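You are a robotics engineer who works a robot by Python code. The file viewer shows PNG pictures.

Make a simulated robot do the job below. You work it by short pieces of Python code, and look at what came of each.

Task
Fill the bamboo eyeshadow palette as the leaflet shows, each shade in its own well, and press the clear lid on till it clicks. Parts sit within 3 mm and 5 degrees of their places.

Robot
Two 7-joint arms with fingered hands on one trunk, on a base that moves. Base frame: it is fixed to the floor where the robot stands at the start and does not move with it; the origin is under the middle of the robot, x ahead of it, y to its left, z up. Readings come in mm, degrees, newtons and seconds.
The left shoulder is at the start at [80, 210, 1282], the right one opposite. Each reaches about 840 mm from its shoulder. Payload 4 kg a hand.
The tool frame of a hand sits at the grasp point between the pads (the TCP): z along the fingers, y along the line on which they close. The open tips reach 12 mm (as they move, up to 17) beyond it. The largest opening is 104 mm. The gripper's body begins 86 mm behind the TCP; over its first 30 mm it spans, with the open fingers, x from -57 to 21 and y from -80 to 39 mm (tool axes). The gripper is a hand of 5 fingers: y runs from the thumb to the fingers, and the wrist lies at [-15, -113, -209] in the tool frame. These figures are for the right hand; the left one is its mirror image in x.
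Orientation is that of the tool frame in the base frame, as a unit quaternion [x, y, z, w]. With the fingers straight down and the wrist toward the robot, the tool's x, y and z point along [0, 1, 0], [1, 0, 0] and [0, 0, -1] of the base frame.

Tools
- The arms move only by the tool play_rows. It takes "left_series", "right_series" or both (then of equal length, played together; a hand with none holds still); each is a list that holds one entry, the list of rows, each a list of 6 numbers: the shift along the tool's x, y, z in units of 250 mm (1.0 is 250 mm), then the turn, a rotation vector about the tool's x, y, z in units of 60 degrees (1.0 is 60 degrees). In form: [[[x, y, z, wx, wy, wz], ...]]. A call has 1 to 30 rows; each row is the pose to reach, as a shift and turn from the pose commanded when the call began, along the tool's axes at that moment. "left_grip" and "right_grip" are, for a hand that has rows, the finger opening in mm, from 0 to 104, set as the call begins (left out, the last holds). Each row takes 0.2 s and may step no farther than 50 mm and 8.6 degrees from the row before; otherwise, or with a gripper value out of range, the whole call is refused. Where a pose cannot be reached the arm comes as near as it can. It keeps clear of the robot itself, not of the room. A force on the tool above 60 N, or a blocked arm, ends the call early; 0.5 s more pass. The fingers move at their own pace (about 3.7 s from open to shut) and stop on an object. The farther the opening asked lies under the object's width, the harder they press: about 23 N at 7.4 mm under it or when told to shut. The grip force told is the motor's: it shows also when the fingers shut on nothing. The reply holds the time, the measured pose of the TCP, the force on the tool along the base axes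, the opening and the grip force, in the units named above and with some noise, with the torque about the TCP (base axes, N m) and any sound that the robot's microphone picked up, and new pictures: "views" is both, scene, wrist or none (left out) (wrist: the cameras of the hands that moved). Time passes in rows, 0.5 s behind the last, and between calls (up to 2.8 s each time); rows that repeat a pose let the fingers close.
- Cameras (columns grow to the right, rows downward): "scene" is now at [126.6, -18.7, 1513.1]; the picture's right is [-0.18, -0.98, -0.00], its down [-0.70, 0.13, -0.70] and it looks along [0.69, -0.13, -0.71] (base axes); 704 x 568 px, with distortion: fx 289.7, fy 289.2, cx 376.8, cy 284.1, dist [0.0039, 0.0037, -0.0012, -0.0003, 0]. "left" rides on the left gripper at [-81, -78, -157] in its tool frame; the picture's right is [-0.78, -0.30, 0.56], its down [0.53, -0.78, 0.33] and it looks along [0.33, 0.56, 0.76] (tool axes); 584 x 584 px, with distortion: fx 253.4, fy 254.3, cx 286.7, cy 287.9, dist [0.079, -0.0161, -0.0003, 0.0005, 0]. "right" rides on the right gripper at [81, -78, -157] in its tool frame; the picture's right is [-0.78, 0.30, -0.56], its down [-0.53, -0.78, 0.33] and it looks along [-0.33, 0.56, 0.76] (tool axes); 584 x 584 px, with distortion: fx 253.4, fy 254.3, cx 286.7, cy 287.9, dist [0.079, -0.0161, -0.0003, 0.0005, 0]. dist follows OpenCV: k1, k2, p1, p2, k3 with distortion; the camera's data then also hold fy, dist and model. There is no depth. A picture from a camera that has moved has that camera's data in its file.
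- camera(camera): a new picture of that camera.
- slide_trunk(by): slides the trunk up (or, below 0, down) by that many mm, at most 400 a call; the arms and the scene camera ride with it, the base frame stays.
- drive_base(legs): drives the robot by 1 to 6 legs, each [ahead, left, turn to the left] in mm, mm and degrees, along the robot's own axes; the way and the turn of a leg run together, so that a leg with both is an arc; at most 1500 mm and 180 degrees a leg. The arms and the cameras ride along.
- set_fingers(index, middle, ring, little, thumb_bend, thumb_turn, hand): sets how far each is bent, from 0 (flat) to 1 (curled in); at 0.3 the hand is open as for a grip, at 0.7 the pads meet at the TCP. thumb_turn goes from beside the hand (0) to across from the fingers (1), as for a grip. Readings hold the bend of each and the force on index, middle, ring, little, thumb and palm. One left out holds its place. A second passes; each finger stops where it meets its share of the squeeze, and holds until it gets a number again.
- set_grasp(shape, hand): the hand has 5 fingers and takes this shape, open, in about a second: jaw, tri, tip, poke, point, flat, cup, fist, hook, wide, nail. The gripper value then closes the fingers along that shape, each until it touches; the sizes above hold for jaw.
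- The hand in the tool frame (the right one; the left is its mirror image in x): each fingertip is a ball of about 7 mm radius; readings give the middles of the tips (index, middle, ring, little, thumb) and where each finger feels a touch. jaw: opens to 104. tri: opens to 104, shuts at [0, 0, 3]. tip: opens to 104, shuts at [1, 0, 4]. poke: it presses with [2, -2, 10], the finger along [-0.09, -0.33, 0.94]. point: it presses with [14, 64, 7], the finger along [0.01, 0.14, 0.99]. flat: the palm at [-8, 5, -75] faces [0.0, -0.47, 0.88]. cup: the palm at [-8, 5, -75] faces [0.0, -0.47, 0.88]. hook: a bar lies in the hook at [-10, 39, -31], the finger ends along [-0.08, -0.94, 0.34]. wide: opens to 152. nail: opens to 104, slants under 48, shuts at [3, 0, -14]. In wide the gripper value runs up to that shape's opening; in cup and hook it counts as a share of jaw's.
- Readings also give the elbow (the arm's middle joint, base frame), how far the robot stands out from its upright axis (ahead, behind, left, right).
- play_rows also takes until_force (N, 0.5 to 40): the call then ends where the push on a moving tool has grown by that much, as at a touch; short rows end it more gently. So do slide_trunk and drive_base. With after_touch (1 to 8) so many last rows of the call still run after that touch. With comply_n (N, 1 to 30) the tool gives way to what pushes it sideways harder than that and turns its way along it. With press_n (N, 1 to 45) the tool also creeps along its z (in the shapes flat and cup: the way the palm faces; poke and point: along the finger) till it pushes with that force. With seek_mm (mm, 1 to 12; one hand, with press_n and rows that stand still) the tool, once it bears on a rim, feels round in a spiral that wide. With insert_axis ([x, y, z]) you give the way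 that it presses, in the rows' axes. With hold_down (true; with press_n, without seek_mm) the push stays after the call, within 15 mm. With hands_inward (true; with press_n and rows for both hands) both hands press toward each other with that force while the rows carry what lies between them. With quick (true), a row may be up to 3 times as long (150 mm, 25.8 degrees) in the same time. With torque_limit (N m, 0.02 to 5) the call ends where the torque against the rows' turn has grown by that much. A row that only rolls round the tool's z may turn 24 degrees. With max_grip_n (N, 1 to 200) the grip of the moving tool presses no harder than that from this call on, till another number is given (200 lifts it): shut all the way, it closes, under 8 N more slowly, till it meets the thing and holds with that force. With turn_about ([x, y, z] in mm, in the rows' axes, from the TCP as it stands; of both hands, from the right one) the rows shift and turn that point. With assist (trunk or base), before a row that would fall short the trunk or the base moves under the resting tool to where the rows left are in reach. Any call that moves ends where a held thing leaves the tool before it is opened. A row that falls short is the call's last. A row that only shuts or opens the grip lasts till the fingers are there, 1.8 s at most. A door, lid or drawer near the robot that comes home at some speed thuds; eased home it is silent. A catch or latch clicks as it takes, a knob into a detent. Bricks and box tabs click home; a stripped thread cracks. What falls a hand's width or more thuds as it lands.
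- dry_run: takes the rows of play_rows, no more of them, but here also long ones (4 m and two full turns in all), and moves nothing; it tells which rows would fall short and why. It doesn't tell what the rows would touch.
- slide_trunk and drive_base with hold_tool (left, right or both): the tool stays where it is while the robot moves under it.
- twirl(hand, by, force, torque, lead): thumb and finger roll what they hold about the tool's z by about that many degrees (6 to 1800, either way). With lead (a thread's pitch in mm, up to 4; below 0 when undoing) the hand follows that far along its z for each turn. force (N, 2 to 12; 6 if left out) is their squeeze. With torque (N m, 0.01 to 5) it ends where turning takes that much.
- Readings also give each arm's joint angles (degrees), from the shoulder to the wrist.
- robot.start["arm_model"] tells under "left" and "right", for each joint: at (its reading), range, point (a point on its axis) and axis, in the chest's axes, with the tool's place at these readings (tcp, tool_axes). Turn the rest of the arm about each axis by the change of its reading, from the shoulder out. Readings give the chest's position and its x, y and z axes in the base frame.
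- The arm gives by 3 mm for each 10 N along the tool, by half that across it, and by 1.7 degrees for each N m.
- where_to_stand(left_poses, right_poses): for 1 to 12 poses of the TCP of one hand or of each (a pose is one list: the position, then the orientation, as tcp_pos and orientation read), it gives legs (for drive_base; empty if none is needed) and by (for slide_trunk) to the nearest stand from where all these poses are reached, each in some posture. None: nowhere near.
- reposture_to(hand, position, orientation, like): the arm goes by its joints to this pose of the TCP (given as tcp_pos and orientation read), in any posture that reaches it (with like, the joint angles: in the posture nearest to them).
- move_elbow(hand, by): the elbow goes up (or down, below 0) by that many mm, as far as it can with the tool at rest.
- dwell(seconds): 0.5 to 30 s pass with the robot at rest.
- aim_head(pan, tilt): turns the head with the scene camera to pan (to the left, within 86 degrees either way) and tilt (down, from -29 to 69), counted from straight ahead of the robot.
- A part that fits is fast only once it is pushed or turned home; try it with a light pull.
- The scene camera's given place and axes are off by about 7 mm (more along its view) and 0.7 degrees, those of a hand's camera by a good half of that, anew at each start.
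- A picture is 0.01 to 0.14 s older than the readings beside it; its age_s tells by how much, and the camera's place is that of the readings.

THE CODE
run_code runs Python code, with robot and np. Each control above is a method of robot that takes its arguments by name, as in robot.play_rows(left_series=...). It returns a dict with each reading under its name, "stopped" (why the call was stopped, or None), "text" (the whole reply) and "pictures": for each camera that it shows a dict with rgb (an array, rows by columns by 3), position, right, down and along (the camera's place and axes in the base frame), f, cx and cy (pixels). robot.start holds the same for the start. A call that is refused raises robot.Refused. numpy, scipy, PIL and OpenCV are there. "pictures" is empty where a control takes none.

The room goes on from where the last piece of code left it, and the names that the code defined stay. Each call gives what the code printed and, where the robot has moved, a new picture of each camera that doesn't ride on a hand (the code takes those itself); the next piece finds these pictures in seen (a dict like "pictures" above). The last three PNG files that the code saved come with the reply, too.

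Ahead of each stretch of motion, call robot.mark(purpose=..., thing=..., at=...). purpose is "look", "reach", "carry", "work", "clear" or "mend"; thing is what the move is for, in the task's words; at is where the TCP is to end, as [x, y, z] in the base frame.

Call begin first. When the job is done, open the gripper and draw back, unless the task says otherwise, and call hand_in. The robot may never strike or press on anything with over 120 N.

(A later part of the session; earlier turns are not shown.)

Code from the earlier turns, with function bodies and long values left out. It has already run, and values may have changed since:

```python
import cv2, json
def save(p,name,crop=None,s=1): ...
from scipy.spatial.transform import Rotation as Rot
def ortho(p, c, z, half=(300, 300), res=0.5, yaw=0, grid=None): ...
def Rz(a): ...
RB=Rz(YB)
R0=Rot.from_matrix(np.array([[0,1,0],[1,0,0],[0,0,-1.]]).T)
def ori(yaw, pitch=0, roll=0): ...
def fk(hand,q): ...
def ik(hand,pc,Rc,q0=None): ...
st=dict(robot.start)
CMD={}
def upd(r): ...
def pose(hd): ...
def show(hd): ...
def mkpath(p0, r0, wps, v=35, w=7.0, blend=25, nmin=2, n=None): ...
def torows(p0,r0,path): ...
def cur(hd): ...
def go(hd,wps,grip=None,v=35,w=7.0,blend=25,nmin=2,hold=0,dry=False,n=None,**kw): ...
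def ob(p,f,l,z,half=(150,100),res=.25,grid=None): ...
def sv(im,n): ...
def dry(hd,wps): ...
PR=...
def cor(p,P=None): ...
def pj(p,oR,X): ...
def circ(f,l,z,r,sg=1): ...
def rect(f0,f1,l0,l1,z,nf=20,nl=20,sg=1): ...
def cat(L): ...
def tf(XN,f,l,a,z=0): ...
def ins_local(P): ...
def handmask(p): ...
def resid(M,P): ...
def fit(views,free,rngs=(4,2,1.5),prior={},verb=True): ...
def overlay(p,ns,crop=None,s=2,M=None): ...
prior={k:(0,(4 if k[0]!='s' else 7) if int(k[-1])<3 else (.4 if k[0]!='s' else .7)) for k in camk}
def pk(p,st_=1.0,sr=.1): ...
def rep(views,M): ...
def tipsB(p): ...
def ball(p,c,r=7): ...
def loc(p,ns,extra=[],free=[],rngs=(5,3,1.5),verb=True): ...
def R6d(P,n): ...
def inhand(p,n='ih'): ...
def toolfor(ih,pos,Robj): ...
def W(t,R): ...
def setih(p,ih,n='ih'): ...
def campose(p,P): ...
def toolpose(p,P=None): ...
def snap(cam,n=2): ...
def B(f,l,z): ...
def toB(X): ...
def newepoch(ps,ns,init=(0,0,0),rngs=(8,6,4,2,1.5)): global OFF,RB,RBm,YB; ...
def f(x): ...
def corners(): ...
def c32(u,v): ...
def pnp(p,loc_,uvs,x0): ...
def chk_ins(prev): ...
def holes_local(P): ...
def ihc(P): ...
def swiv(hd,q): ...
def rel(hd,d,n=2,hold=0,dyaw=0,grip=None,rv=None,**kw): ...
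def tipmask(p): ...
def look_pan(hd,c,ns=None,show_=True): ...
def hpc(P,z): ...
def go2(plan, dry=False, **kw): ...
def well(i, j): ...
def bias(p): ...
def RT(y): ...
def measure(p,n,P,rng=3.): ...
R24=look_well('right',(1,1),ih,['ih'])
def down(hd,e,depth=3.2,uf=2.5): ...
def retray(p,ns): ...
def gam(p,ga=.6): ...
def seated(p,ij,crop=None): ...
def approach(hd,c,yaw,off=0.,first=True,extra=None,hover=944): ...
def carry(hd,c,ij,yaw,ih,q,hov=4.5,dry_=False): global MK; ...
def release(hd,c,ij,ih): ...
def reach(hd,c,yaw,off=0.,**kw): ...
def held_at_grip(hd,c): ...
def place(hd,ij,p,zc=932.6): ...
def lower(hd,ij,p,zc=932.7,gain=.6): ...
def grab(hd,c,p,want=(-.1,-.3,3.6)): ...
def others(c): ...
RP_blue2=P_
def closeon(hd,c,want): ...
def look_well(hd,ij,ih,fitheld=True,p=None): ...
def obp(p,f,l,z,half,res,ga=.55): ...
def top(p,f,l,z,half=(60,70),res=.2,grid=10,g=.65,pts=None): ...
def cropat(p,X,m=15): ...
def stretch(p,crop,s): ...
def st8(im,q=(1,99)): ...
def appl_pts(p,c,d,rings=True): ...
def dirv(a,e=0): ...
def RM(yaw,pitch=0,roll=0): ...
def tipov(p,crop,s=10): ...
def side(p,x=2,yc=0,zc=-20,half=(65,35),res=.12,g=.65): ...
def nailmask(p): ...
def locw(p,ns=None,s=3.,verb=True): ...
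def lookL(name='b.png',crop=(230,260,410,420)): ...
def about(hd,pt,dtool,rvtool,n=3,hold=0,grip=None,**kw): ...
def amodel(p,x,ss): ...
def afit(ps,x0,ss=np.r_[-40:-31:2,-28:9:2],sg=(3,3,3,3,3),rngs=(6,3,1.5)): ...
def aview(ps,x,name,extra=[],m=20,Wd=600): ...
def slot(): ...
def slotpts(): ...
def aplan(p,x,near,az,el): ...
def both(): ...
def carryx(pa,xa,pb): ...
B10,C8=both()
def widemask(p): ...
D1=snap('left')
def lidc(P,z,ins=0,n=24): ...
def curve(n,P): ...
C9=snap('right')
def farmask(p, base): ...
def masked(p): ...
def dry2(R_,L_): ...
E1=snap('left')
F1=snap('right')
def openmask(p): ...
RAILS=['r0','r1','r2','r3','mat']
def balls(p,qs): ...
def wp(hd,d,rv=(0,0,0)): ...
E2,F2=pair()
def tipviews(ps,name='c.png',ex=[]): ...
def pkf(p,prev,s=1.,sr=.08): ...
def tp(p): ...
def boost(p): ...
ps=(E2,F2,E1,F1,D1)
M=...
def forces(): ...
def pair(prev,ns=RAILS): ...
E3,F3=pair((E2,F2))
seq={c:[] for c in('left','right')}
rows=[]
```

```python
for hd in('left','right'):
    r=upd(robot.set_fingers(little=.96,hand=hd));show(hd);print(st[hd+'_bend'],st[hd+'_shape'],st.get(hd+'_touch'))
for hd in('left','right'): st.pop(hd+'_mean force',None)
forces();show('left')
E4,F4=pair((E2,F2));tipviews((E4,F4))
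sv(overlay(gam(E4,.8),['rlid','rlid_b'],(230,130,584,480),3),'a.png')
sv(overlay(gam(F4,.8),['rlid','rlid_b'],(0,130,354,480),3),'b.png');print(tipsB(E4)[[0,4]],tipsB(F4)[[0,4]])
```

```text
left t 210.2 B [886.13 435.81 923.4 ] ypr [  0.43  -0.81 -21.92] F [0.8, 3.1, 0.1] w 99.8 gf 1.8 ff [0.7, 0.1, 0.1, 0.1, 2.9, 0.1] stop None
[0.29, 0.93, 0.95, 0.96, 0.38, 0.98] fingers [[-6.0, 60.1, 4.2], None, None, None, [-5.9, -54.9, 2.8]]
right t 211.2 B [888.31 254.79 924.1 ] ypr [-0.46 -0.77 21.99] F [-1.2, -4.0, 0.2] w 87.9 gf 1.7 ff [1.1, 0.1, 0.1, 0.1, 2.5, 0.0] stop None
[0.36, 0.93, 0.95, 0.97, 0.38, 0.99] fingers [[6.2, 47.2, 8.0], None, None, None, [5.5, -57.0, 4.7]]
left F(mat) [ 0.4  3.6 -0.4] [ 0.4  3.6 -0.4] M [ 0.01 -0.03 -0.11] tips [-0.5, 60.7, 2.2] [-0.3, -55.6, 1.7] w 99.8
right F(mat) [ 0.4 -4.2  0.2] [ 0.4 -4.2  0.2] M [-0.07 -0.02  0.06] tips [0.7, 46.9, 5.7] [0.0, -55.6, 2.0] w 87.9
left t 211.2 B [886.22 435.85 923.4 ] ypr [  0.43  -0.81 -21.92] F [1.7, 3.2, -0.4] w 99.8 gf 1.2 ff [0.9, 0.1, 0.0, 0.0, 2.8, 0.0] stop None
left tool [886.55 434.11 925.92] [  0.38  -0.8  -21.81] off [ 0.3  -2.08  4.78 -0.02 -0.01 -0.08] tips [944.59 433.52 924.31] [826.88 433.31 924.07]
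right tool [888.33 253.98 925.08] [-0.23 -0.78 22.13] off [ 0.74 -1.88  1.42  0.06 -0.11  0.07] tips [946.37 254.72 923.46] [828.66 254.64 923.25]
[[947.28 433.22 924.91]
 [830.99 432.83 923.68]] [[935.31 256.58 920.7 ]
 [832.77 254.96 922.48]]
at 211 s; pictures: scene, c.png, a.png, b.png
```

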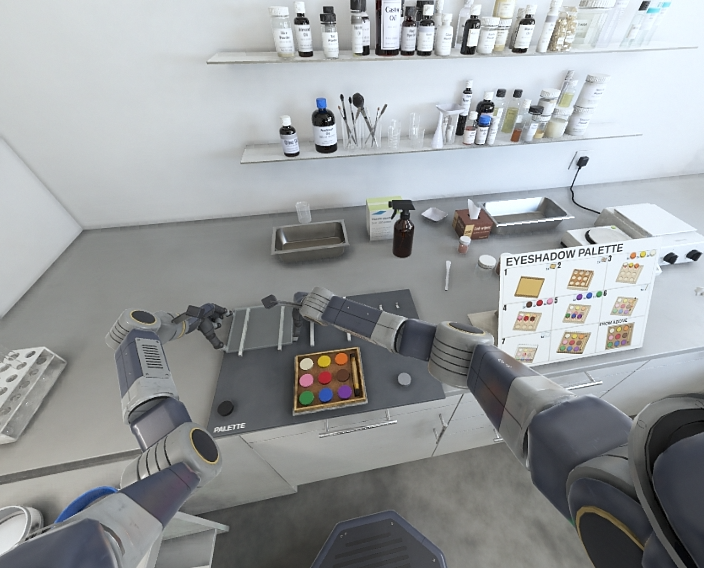

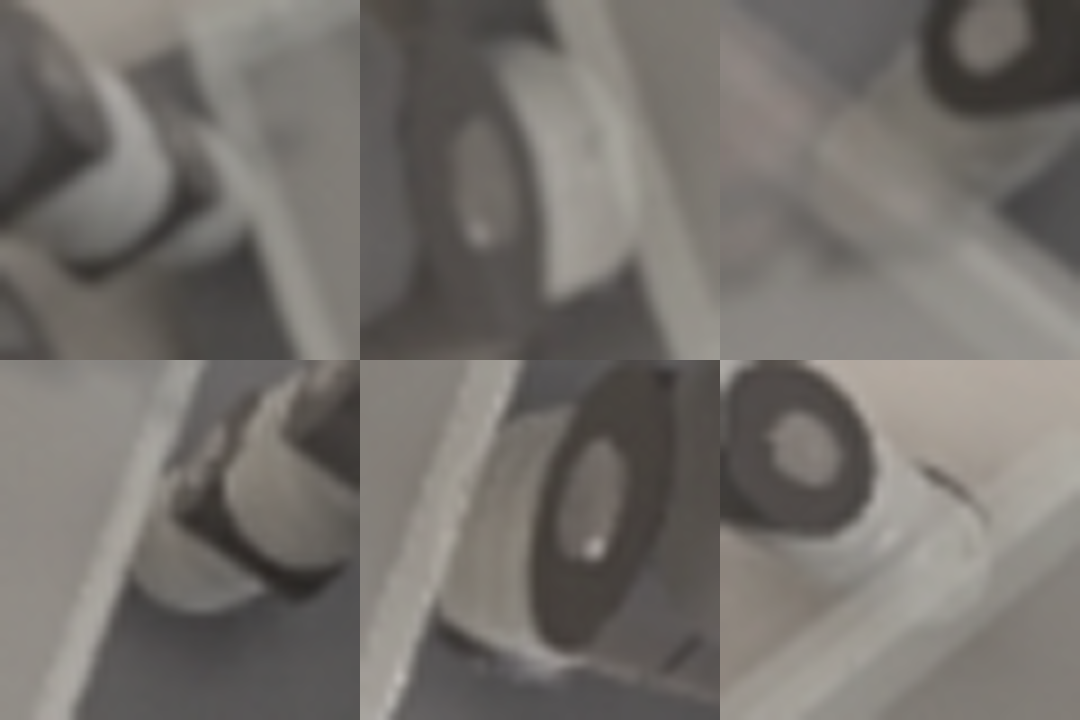

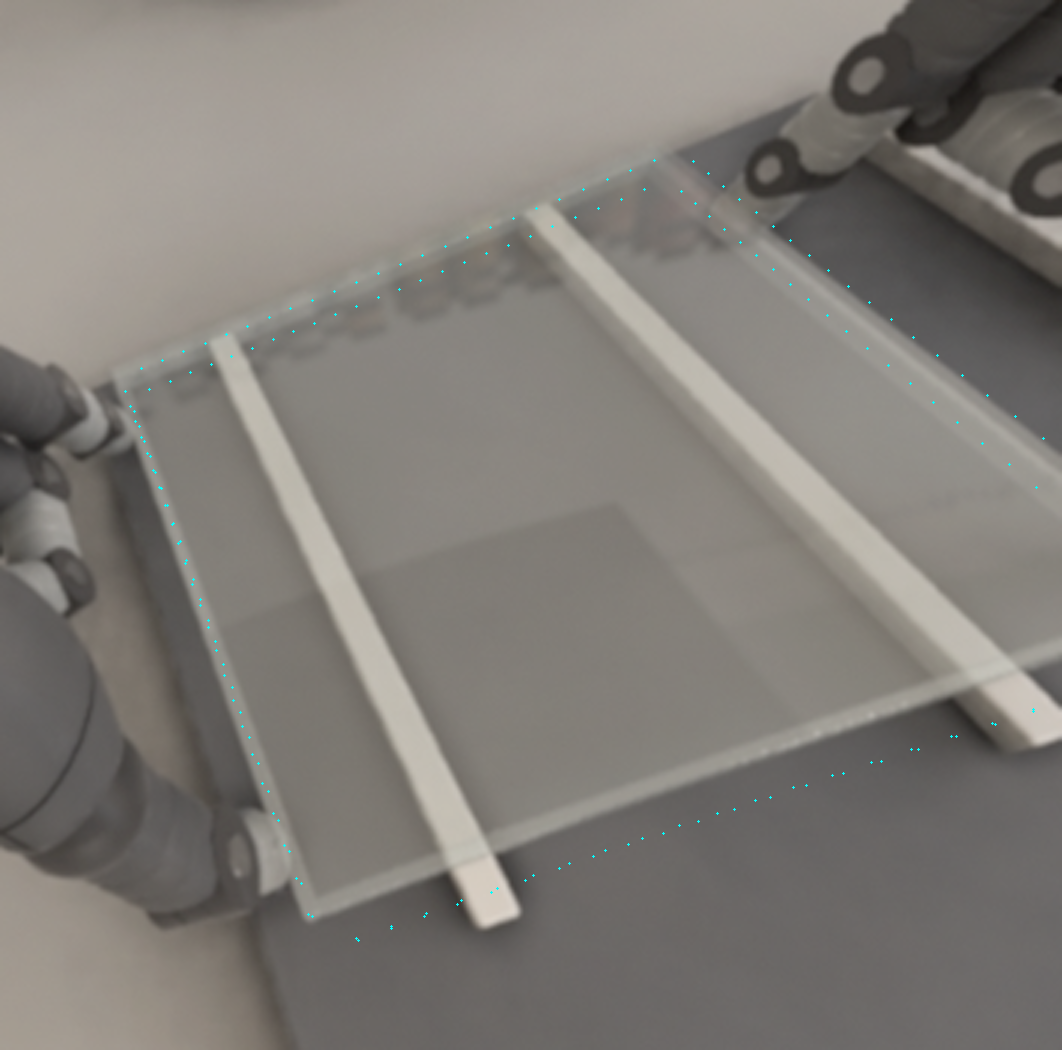

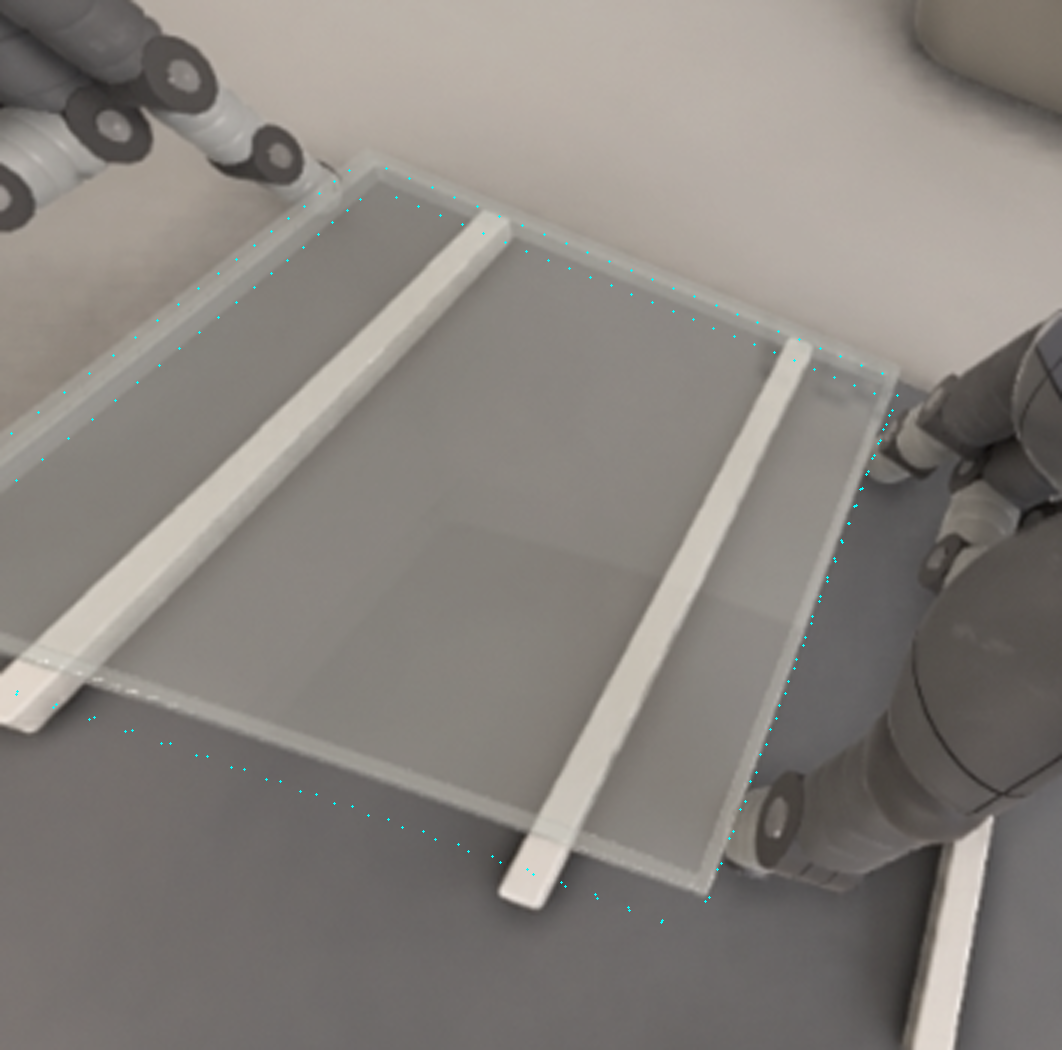

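```python
def forces():
    for hd in('left','right'):
        ff=st[hd+'_finger forces'];print(hd,'F(mat)',RB.inv().apply(st[hd+'_contact_force']).round(1),'M',RB.inv().apply(st[hd+'_moment']).round(2),'idx/thumb',ff[0],ff[4],'tips',st[hd+'_fingertips'][0],st[hd+'_fingertips'][4],'cmd',toB(cur(hd)[0]))
print(CMD.keys())
go2({'left':dict(wps=[wp('left',(0,-3.3,0),(0,0,-.6))],n=2),'right':dict(wps=[wp('right',(0,3.3,0),(0,0,.6))],n=2)});forces()
if min(st[h+'_finger forces'][i] for h in('left','right') for i in(0,4))>2 and not st['stopped']:
    robot.mark(purpose='carry',thing='clear lid',at=B(699,82,928).tolist())
    go2({h:dict(wps=[wp(h,(0,0,7))],n=3) for h in('left','right')});forces()
E5,F5=pair((E2,F2));tipviews((E5,F5))
sv(overlay(gam(E5,.8),[],(230,130,584,480),3),'a.png')
sv(overlay(gam(F5,.8),[],(0,130,354,480),3),'b.png');print(tipsB(E5)[[0,4]],tipsB(F5)[[0,4]])
```

```text
dict_keys(['right', 'left'])
left t 212.1 B [885.62 434.1  922.8 ] ypr [ -0.05  -0.84 -21.59] F [1.9, 7.4, -0.7] w 100.2 gf 3.7 ff [3.1, 0.0, 0.0, 0.0, 4.1, 0.0] stop None
right t 212.1 B [889.   255.49 922.  ] ypr [ 0.2  -0.89 21.58] F [-2.4, -7.1, 1.9] w 88.2 gf 3.9 ff [3.4, 0.0, 0.0, 0.0, 3.9, 0.0] stop None
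  > left_touch: [[-3.3, 60.0, 2.9], -, -, -, [-3.7, -55.6, 3.4]]
  > right_touch: [[5.3, 46.6, 6.4], -, -, -, [4.8, -56.2, 3.9]]
left F(mat) [-1.   7.6 -0.7] M [ 0.02  0.01 -0.02] idx/thumb 3.1 4.1 tips [1.3, 59.5, 0.6] [1.0, -55.6, 1.3] cmd [883.7 431.5 921.2]
right F(mat) [ 0.4 -7.5  1.9] M [-0.05 -0.03  0.07] idx/thumb 3.4 3.9 tips [0.7, 46.9, 5.7] [-0.7, -55.5, 1.6] cmd [889.  258.9 922.2]
left t 213.0 B [885.66 434.01 929.9 ] ypr [ -0.06  -0.77 -21.68] F [2.6, 6.6, -0.3] w 100.1 gf 3.3 ff [3.0, 0.1, 0.0, 0.0, 3.9, 0.1] stop None
right t 213.0 B [888.05 255.44 929.  ] ypr [ 0.08 -0.68 21.7 ] F [-2.6, -5.7, -1.0] w 88.1 gf 3.5 ff [3.2, 0.0, 0.0, 0.0, 3.6, 0.0] stop None
  > left_touch: [[-2.9, 60.1, 3.4], -, -, -, [-4.1, -54.4, 3.2]]
  > right_touch: [[4.0, 47.5, 6.6], -, -, -, [5.1, -56.3, 3.7]]
left F(mat) [-0.   7.1 -0.3] M [ 0.02 -0.02 -0.03] idx/thumb 3.0 3.9 tips [1.3, 59.5, 0.6] [1.0, -55.6, 1.3] cmd [883.7 431.5 928.2]
right F(mat) [-0.3 -6.3 -1. ] M [-0.02 -0.03  0.05] idx/thumb 3.2 3.6 tips [0.7, 46.9, 5.7] [-0.6, -56.0, 0.5] cmd [889.  258.9 929.2]
left tool [884.82 432.06 933.26] [ -0.06  -0.82 -21.65] off [ 0.45 -1.14  3.94 -0.03 -0.03 -0.09] tips [942.84 431.05 931.67] [825.14 431.71 931.38]
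right tool [888.8  255.08 930.21] [ 0.21 -0.63 21.69] off [ 0.85 -1.3   1.04  0.04 -0.09  0.06] tips [946.82 256.25 928.43] [829.11 255.26 928.54]
[[944.33 432.99 933.07]
 [829.24 432.57 930.89]] [[935.74 258.01 925.69]
 [832.81 254.5  928.91]]
at 213 s; pictures: scene, c.png, a.png, b.png
```

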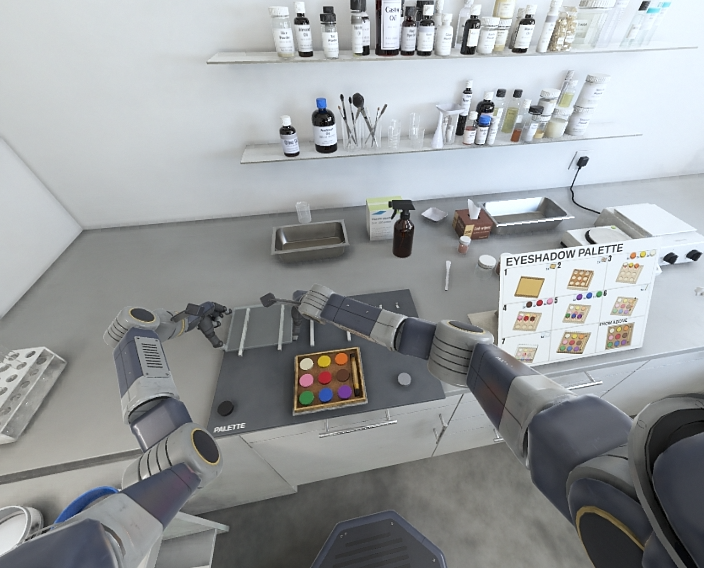

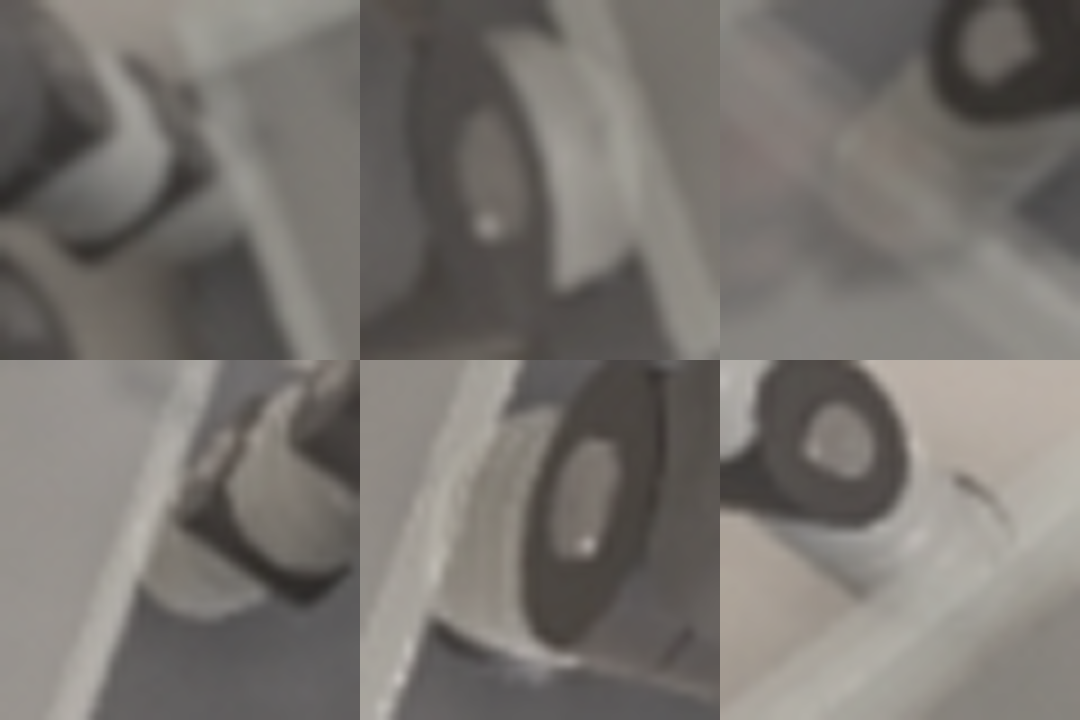

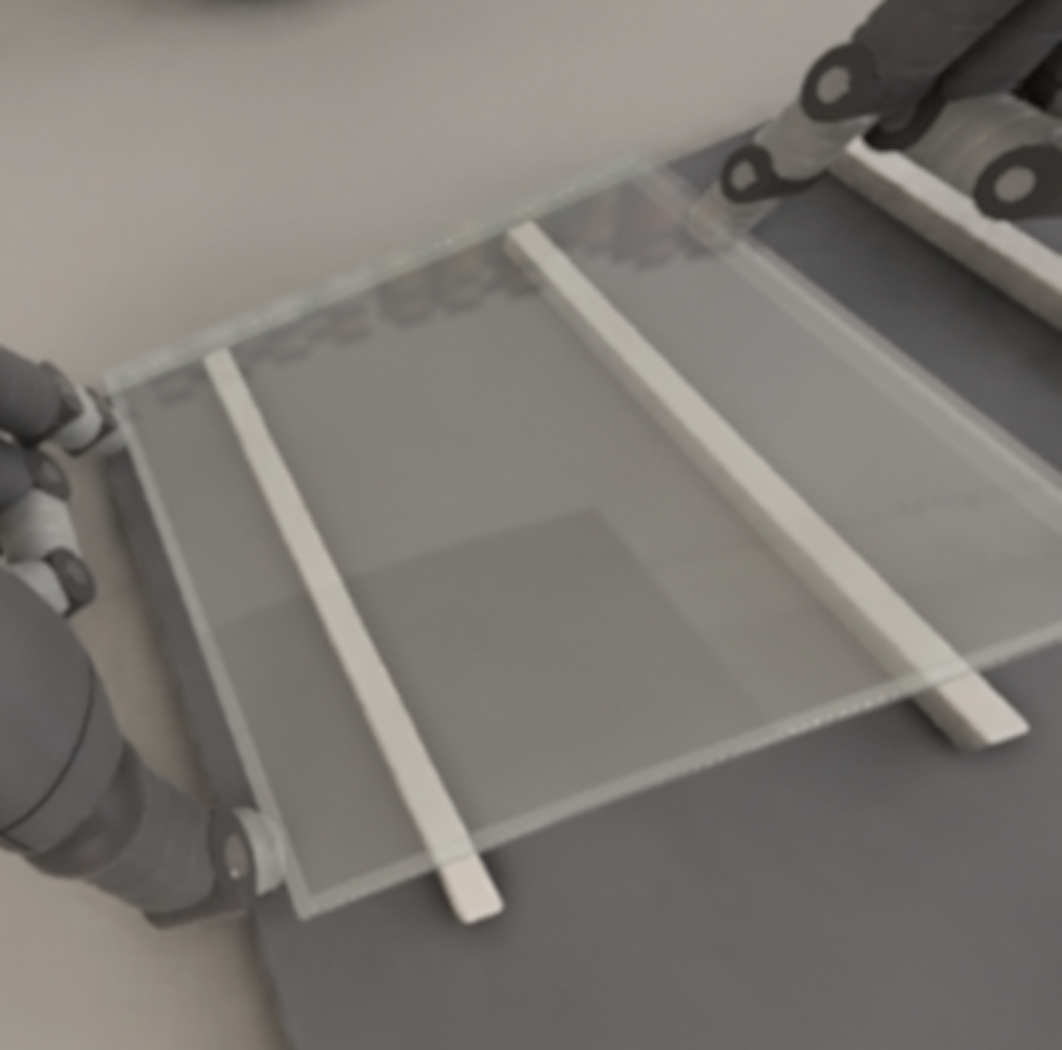

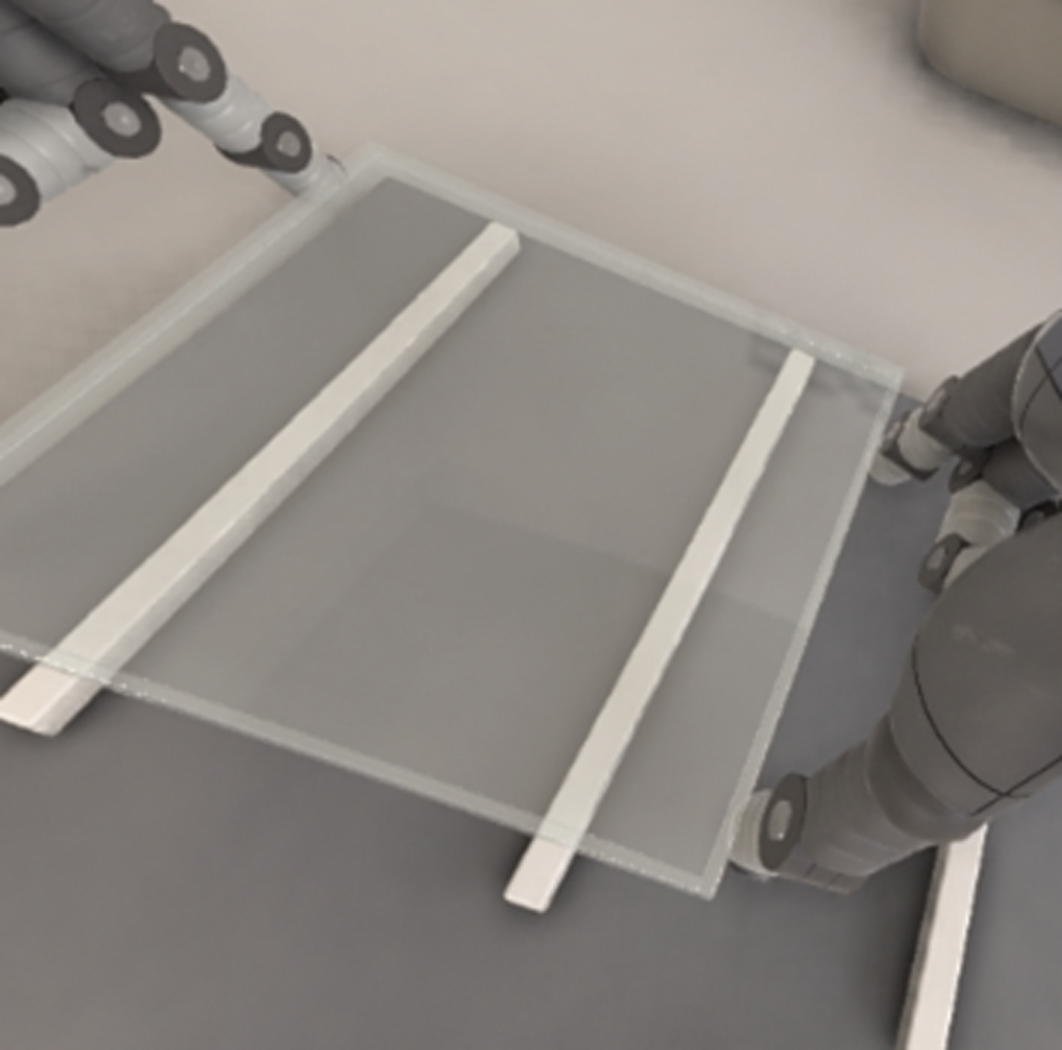

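```python
_curve4=curve;_measure4=measure
def curve(n,P):
    if n=='Lbot': return lidc(P,0)
    return _curve4(n,P)
def measure(p,n,P,rng=3.):
    m=_measure4(p,n,P,rng)
    if m and n=='Lbot':
        X,N=curve(n,P);k=(np.sum((campose(p,P)[0]-X)*N,1)>=0)[m['i']]
        for a in('i','uv','nn'):m[a]=m[a][k]
        if k.sum()<3:return None
    return m
def lidmask(p):
    q=masked(p);T=tipsB(p)
    for c in (T[0],T[4]): cv2.fillPoly(q['mask'],[pj(p,campose(p,PR),ball(p,c,13)).round().astype(np.int32)],1)
    return boost(q)
LID=['rlid','Lbot'];PK=lambda p:['p%d_%d'%(p['id'],i) for i in range(6)]
# size first, from the pictures with the lid at rest
PR.update(Lf=885.8,Ll=343.45,La=-.25,Lha=73.,Lhb=83.,Lh=9.6,Lz=919.8,Lp=0,Lr=0)
ps=(E2,F2,E1,F1,D1)
M=fit([(lidmask(q),LID) for q in ps+(C9,R24,RP_blue2)]+[(p,RAILS) for p in ps],['Lf','Ll','La','Lhb','Lh']+sum(map(PK,ps),[]),(2,1.5,1.2),prior)
print([(m['p']['id'],m['n'],len(m['i'])) for m in M if m['n'] in LID]);PR['Lha']=PR['Lhb']-9.95
PR.update(Lf=893.,Ll=344.5,Lz=926.5,La=0.3)
LK=['Lf','Ll','Lz','La','Lp','Lr']
pr=dict(prior);pr.update(Lz=(926.5,1.),Lp=(0,.7),Lr=(0,.7))
M=fit([(lidmask(q),LID) for q in (E5,F5)]+[(p,RAILS) for p in (E5,F5)],LK+PK(E5)+PK(F5),(3,2,1.2),pr)
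print([(m['p']['id'],m['n'],len(m['i'])) for m in M if m['n'] in LID]);tp(E5);tp(F5)
sv(overlay(gam(E5,.8),LID,(230,130,584,480),3),'a.png')
sv(overlay(gam(F5,.8),LID,(0,130,354,480),3),'b.png')
M=fit([(p,['grey','r0','r1','mat','tray']) for p in (B10,C8,C9)],['tf','tl','ta']+PK(B10)+PK(C8)+PK(C9),(3,2,1.5),{k:v for k,v in prior.items() if k not in('tf','tl','ta')})
print([PR[k] for k in('tha','thb','tw','zt','tz','tp','tr')])
```

```text
n 617 med 0.157 Lf=886.29(0.10) Ll=343.38(0.07) La=-0.23(0.05) Lhb=82.92(0.07) Lh=9.05(0.18)
[(157, 'rlid', 32), (157, 'Lbot', 18), (158, 'rlid', 16), (158, 'Lbot', 4), (155, 'rlid', 42), (155, 'Lbot', 20), (156, 'Lbot', 45), (152, 'Lbot', 39), (154, 'Lbot', 27), (47, 'rlid', 22), (47, 'Lbot', 13), (97, 'rlid', 21), (97, 'Lbot', 7)]
n 211 med 0.129 Lf=891.08(0.24) Ll=344.65(0.13) Lz=926.36(0.67) La=0.43(0.11) Lp=0.15(0.26) Lr=0.37(0.49)
[(163, 'rlid', 33), (163, 'Lbot', 19), (164, 'rlid', 12), (164, 'Lbot', 20)]
left tool [885.02 431.98 933.11] [ -0.07  -0.81 -21.65] off [ 0.66 -1.18  3.8  -0.03 -0.02 -0.09] tips [943.05 430.95 931.52] [825.34 431.64 931.24]
right tool [888.7  255.11 930.21] [ 0.22 -0.63 21.68] off [ 0.74 -1.25  1.02  0.05 -0.09  0.04] tips [946.72 256.3  928.43] [829.02 255.29 928.53]
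n 397 med 0.124 tf=705.49(0.17) tl=170.54(0.15) ta=-0.41(0.08)
[65.93230068073038, 75.86939951066796, 3.7637510789892508, 928.8550026748266, 0.0, 0.0, 0.0]
at 213 s; pictures: a.png, b.png
```

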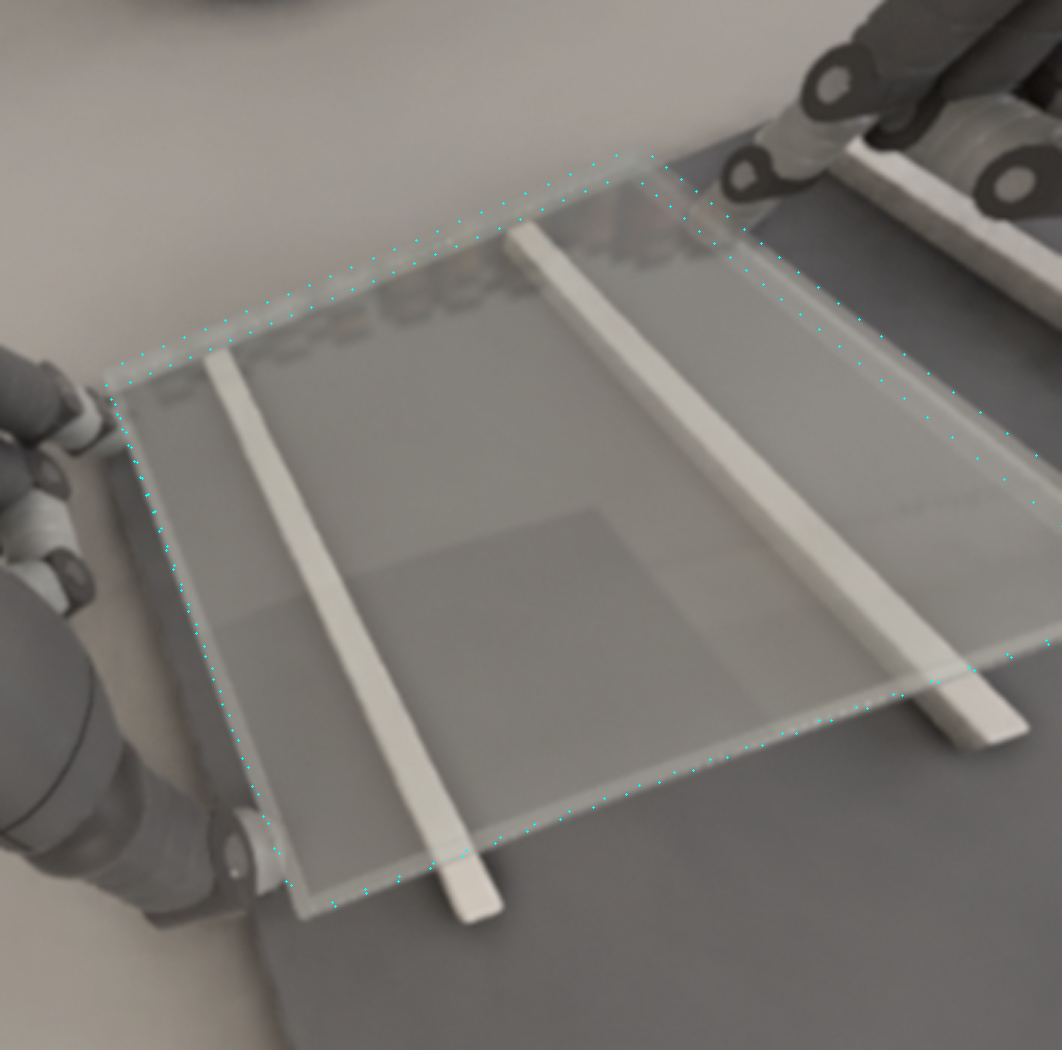

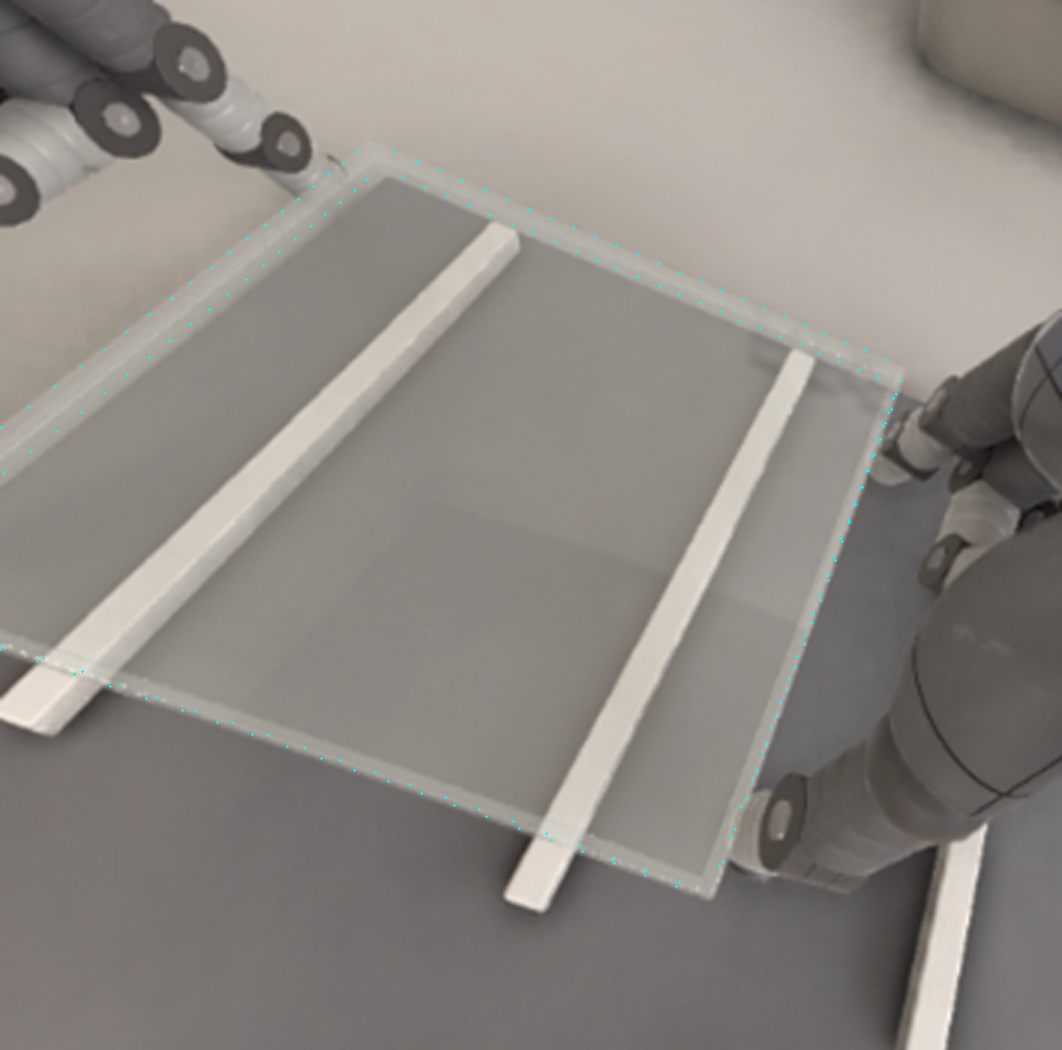

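```python
def lidmove(wps,v=20,blend=12,n=None,sq=0,hold=0,dry=False,**kw):
    path=mkpath(np.zeros(3),Rot.identity(),[(RB.apply(np.array(d,float)),Rot.from_rotvec(np.radians(RB.apply(np.array(rv,float))))) for d,rv in wps],v,5,blend,2,n);path+=[path[-1]]*hold
    c=B(PR['Lf'],PR['Ll'],PR['Lz']+4);a={};end={}
    for hd,sg in(('left',-1),('right',1)):
        p0,r0=cur(hd);P=[(c+d+Q.apply(p0-c+RB.apply([0,sg*sq*min(1,(i+1)/2),0])),Q*r0) for i,(d,Q) in enumerate(path)];a[hd+'_series']=[torows(p0,r0,P)];end[hd]=P[-1]
    if dry: t=robot.dry_run(**a)['text'];print(len(path),t.split('\n')[0]);return t
    r=upd(robot.play_rows(**a,**kw))
    for hd in end:
        if r['stopped']: CMD.pop(hd,None)
        else: CMD[hd]=end[hd]
        show(hd)
    for ln in r['text'].split('\n'):
        if not ln.startswith(('left_','right_','time','trunk travel','robot x','stands out','chest','head pan')) and 'joints allow' not in ln or 'mean' in ln or 'touch' in ln: print('  >',ln)
    forces();return r
def lidT(): return np.array([PR['Lf'],PR['Ll'],PR['Lz']]),R6d(PR,'L')
def lid_incam(ps):
    t,R=lidT();out=[]
    for p in ps: o,Rc=campose(p,PR);out.append((Rc.T@(t-o),Rc.T@R))
    return out
def lid_from(ps,ihs):
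    xs=[];src=[];dst=[]
    for p,(t,R) in zip(ps,ihs):
        o,Rc=campose(p,PR);x=np.r_[o+Rc@t,Rot.from_matrix(Rc@R).as_euler('ZYX',degrees=True)];print('  lid by',p['cam'],x)
        for f_ in(-60,50):
            q=np.array([f_,83*(1 if p['cam']=='left' else -1),4.]);src.append(q);dst.append(o+Rc@(t+R@q))
    src=np.array(src);dst=np.array(dst);Q=Rot.align_vectors(dst-dst.mean(0),src-src.mean(0))[0]
    x=np.r_[dst.mean(0)-Q.apply(src.mean(0)),Q.as_euler('ZYX',degrees=True)];PR.update(zip(LK,map(float,x)));print('  lid',x);return x
IH5=lid_incam((E5,F5))
d=np.array([PR['tf']-PR['Lf'],PR['tl']-PR['Ll'],942-PR['Lz']]);rv=(-.3,-.1,PR['ta']-PR['La'])
wps=[((0,0,21),(0,0,0)),((d[0],d[1],23),rv),(d,rv)]
if lidmove(wps,sq=1,dry=True).startswith('every row'):
    lidmove(wps,sq=1)
    E6=snap('left',3);F6=snap('right',3)
    save(gam(E6,.8),'a.png',(200,60,584,520),2.5);save(gam(F6,.8),'b.png',(0,60,384,520),2.5)
```

```text
16 every row is in reach
left t 216.7 B [700.91 257.82 943.7 ] ypr [ -0.58  -0.77 -22.03] F [2.0, 6.0, -1.1] w 100.1 gf 2.7 ff [3.0, 0.1, 0.0, 0.1, 3.8, 0.0] stop None
right t 216.7 B [703.16  80.7  947.1 ] ypr [-0.7  -0.88 21.19] F [-2.9, -6.2, -1.4] w 88.2 gf 3.6 ff [3.1, 0.0, 0.0, 0.1, 3.6, 0.0] stop None
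  > left_touch: [[-3.3, 59.1, 3.0], -, -, -, [-3.4, -54.6, 3.0]]
  > right_touch: [[3.9, 46.8, 7.7], -, -, -, [4.4, -56.1, 3.3]]
left F(mat) [-0.4  6.3 -1.1] M [-0.02  0.   -0.01] idx/thumb 3.0 3.8 tips [1.3, 59.5, 0.6] [2.0, -54.4, 1.7] cmd [699.39 256.48 943.38]
right F(mat) [-0.4 -6.8 -1.4] M [-0.04 -0.01  0.01] idx/thumb 3.1 3.6 tips [0.5, 47.0, 5.2] [-0.6, -56.0, 0.5] cmd [702.16  85.83 945.28]
at 217 s; pictures: scene, a.png, b.png
```

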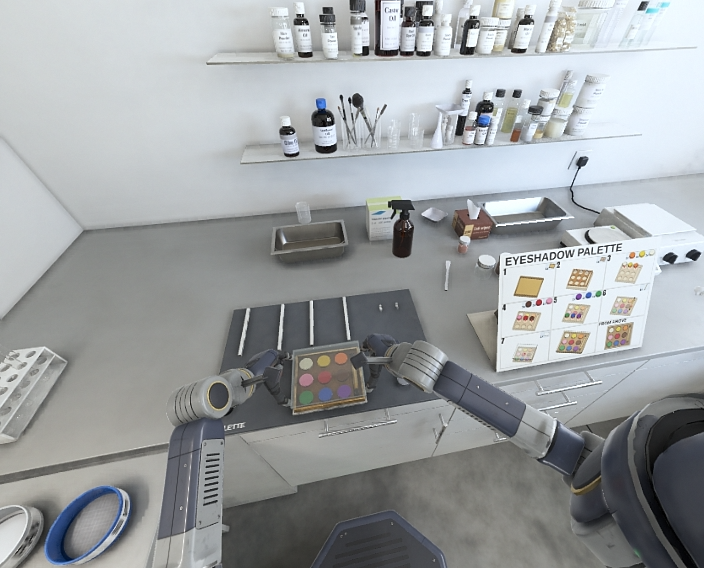

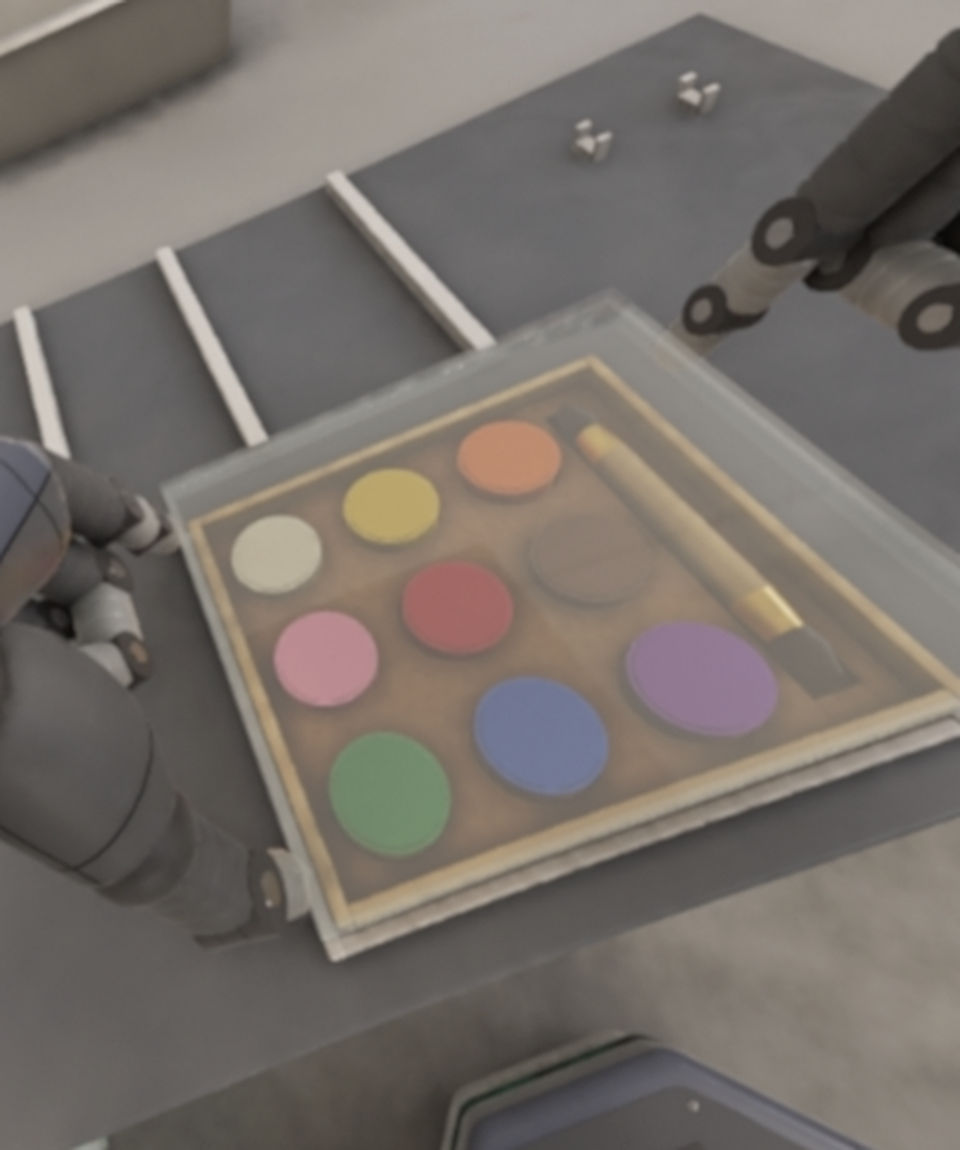

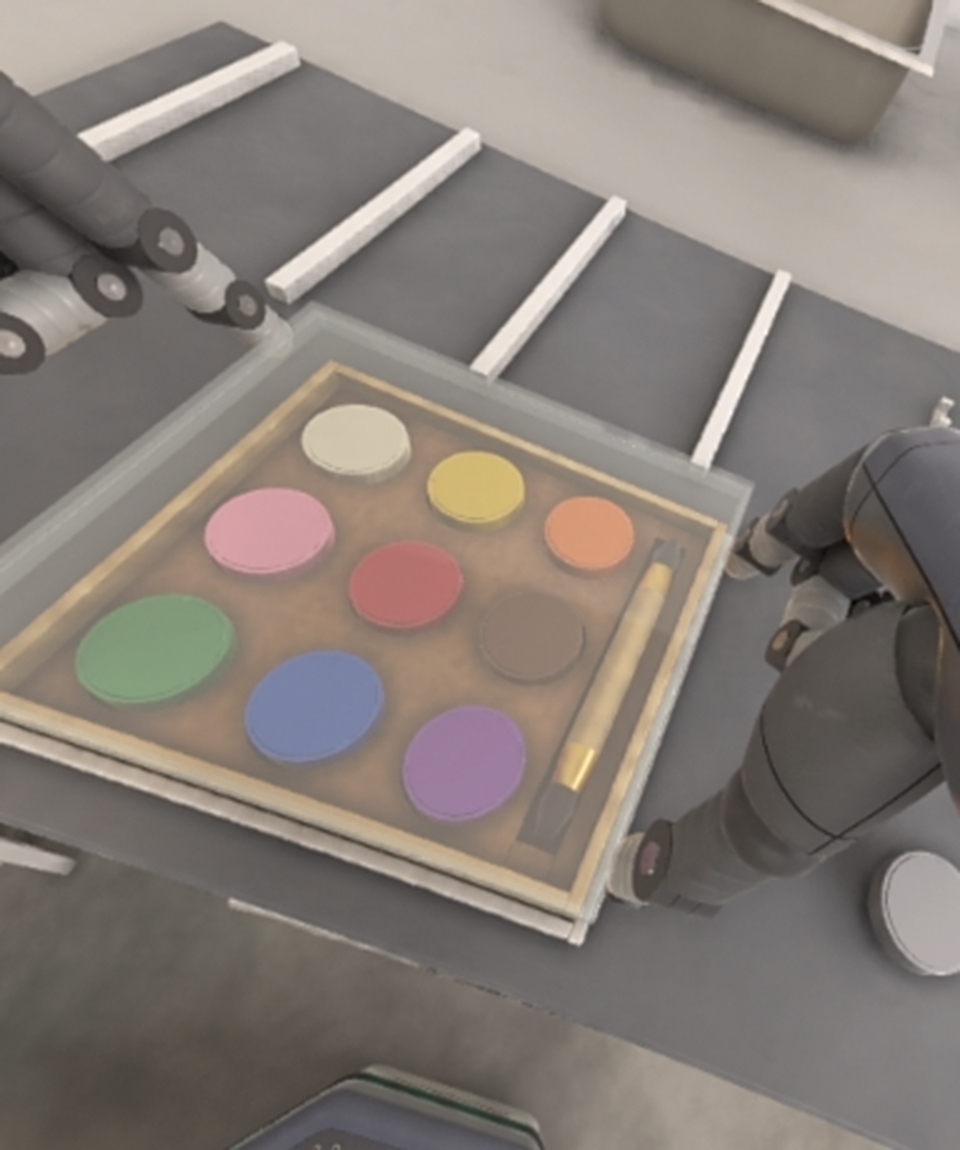

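```python
ALL=['r0','r1','r2','r3','mat','tray','grey']
def locpair(ps,prev,s=2.5,rngs=(7,4,2,1.5)):
    for p,q in zip(ps,prev):
        openmask(p);ks=pkf(p,q,s);fit([(boost(p),['tray']),(p,['mat','grey'])],ks,rngs[:2],prior,False);M=fit([(boost(p),['tray']),(p,ALL[:5]+['grey'])],ks,rngs[2:],prior,False)
    pr=dict(prior);pr.update(tf=(PR['tf'],.6),tl=(PR['tl'],.6),ta=(PR['ta'],.3))
    M=fit([(boost(p),['tray']) for p in ps]+[(p,ALL[:5]+['grey']) for p in ps],PK(ps[0])+PK(ps[1])+['tf','tl','ta'],(1.5,1.2),pr)
    for p in ps: tp(p)
def lidfit(ps):
    pr={k:(PR[k],s) for k,s in zip(LK,(.4,.4,.7,.2,.4,.4))};V=[]
    for p in ps:
        q=lidmask(p);X=np.vstack([tf(rect(-75,75,-85,85,z),PR['tf'],PR['tl'],PR['ta'])[0] for z in(912.7,919)]+[curve('tray',PR)[0]])
        uv=pj(p,campose(p,PR),X);uv=uv[uv[:,0]>-900];h=cv2.convexHull(uv.round().astype(np.int32));cv2.fillPoly(q['mask'],[h],1);cv2.polylines(q['mask'],[h],True,1,5);V.append((q,LID))
    M=fit(V,LK,(2,1.2),pr);print([(m['p']['cam'],m['n'],len(m['i'])) for m in M])
def liderr():
    e=np.array([PR['tf']-PR['Lf'],PR['tl']-PR['Ll'],PR['zt']-PR['Lz'],PR['ta']-PR['La']]);print('tray - lid (f,l,z,yaw)',e,'pitch/roll',PR['Lp'],PR['Lr']);return e
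def corners(ps,name='c.png',pts=True):
    X=np.vstack([lidc(PR,0,0,120)[0],lidc(PR,0,2.5,120)[0]])
    sv(np.vstack([np.hstack([top(p,PR['tf']-62,PR['tl']+sg*72,PR['zt'],(20,18),.07,0,g=.9,pts=XX) for p,sg in zip(ps,(1,-1))]) for XX in(None,X)]),name)
locpair((E6,F6),(E5,F5));lid_from((E6,F6),IH5);lidfit((E6,F6));e=liderr()
sv(overlay(gam(E6,.8),LID+['tray'],(230,130,584,480),3),'a.png')
sv(overlay(gam(F6,.8),LID+['tray'],(0,130,354,480),3),'b.png');corners((E6,F6))
```

```text
n 485 med 0.169 tf=705.95(0.15) tl=170.44(0.15) ta=-0.41(0.06)
left tool [702.29 258.08 946.55] [ -0.59  -0.7  -21.84] off [ 0.07 -0.3   4.05  0.02 -0.09  0.02] tips [760.3  256.51 944.84] [642.6  258.29 944.79]
right tool [703.38  81.17 948.1 ] [-0.63 -0.89 21.3 ] off [ 1.41 -0.23  0.34  0.08 -0.03  0.  ] tips [761.42  81.48 946.58] [643.71  82.22 946.15]
  lid by left [707.52 170.66 940.07  -0.1    0.26   0.18]
  lid by right [707.11 170.63 943.67  -0.42  -0.1   -0.02]
  lid [707.08 170.55 942.01  -0.37   0.08  -1.15]
n 82 med 0.096 Lf=707.01(0.18) Ll=170.60(0.20) Lz=941.78(0.09) La=-0.39(0.11) Lp=0.13(0.14) Lr=-0.97(0.15)
[('left', 'rlid', 41), ('right', 'rlid', 41)]
tray - lid (f,l,z,yaw) [ -1.06  -0.16 -12.92  -0.02] pitch/roll 0.12926318958870298 -0.9711312074111809
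at 217 s; pictures: a.png, b.png, c.png
```

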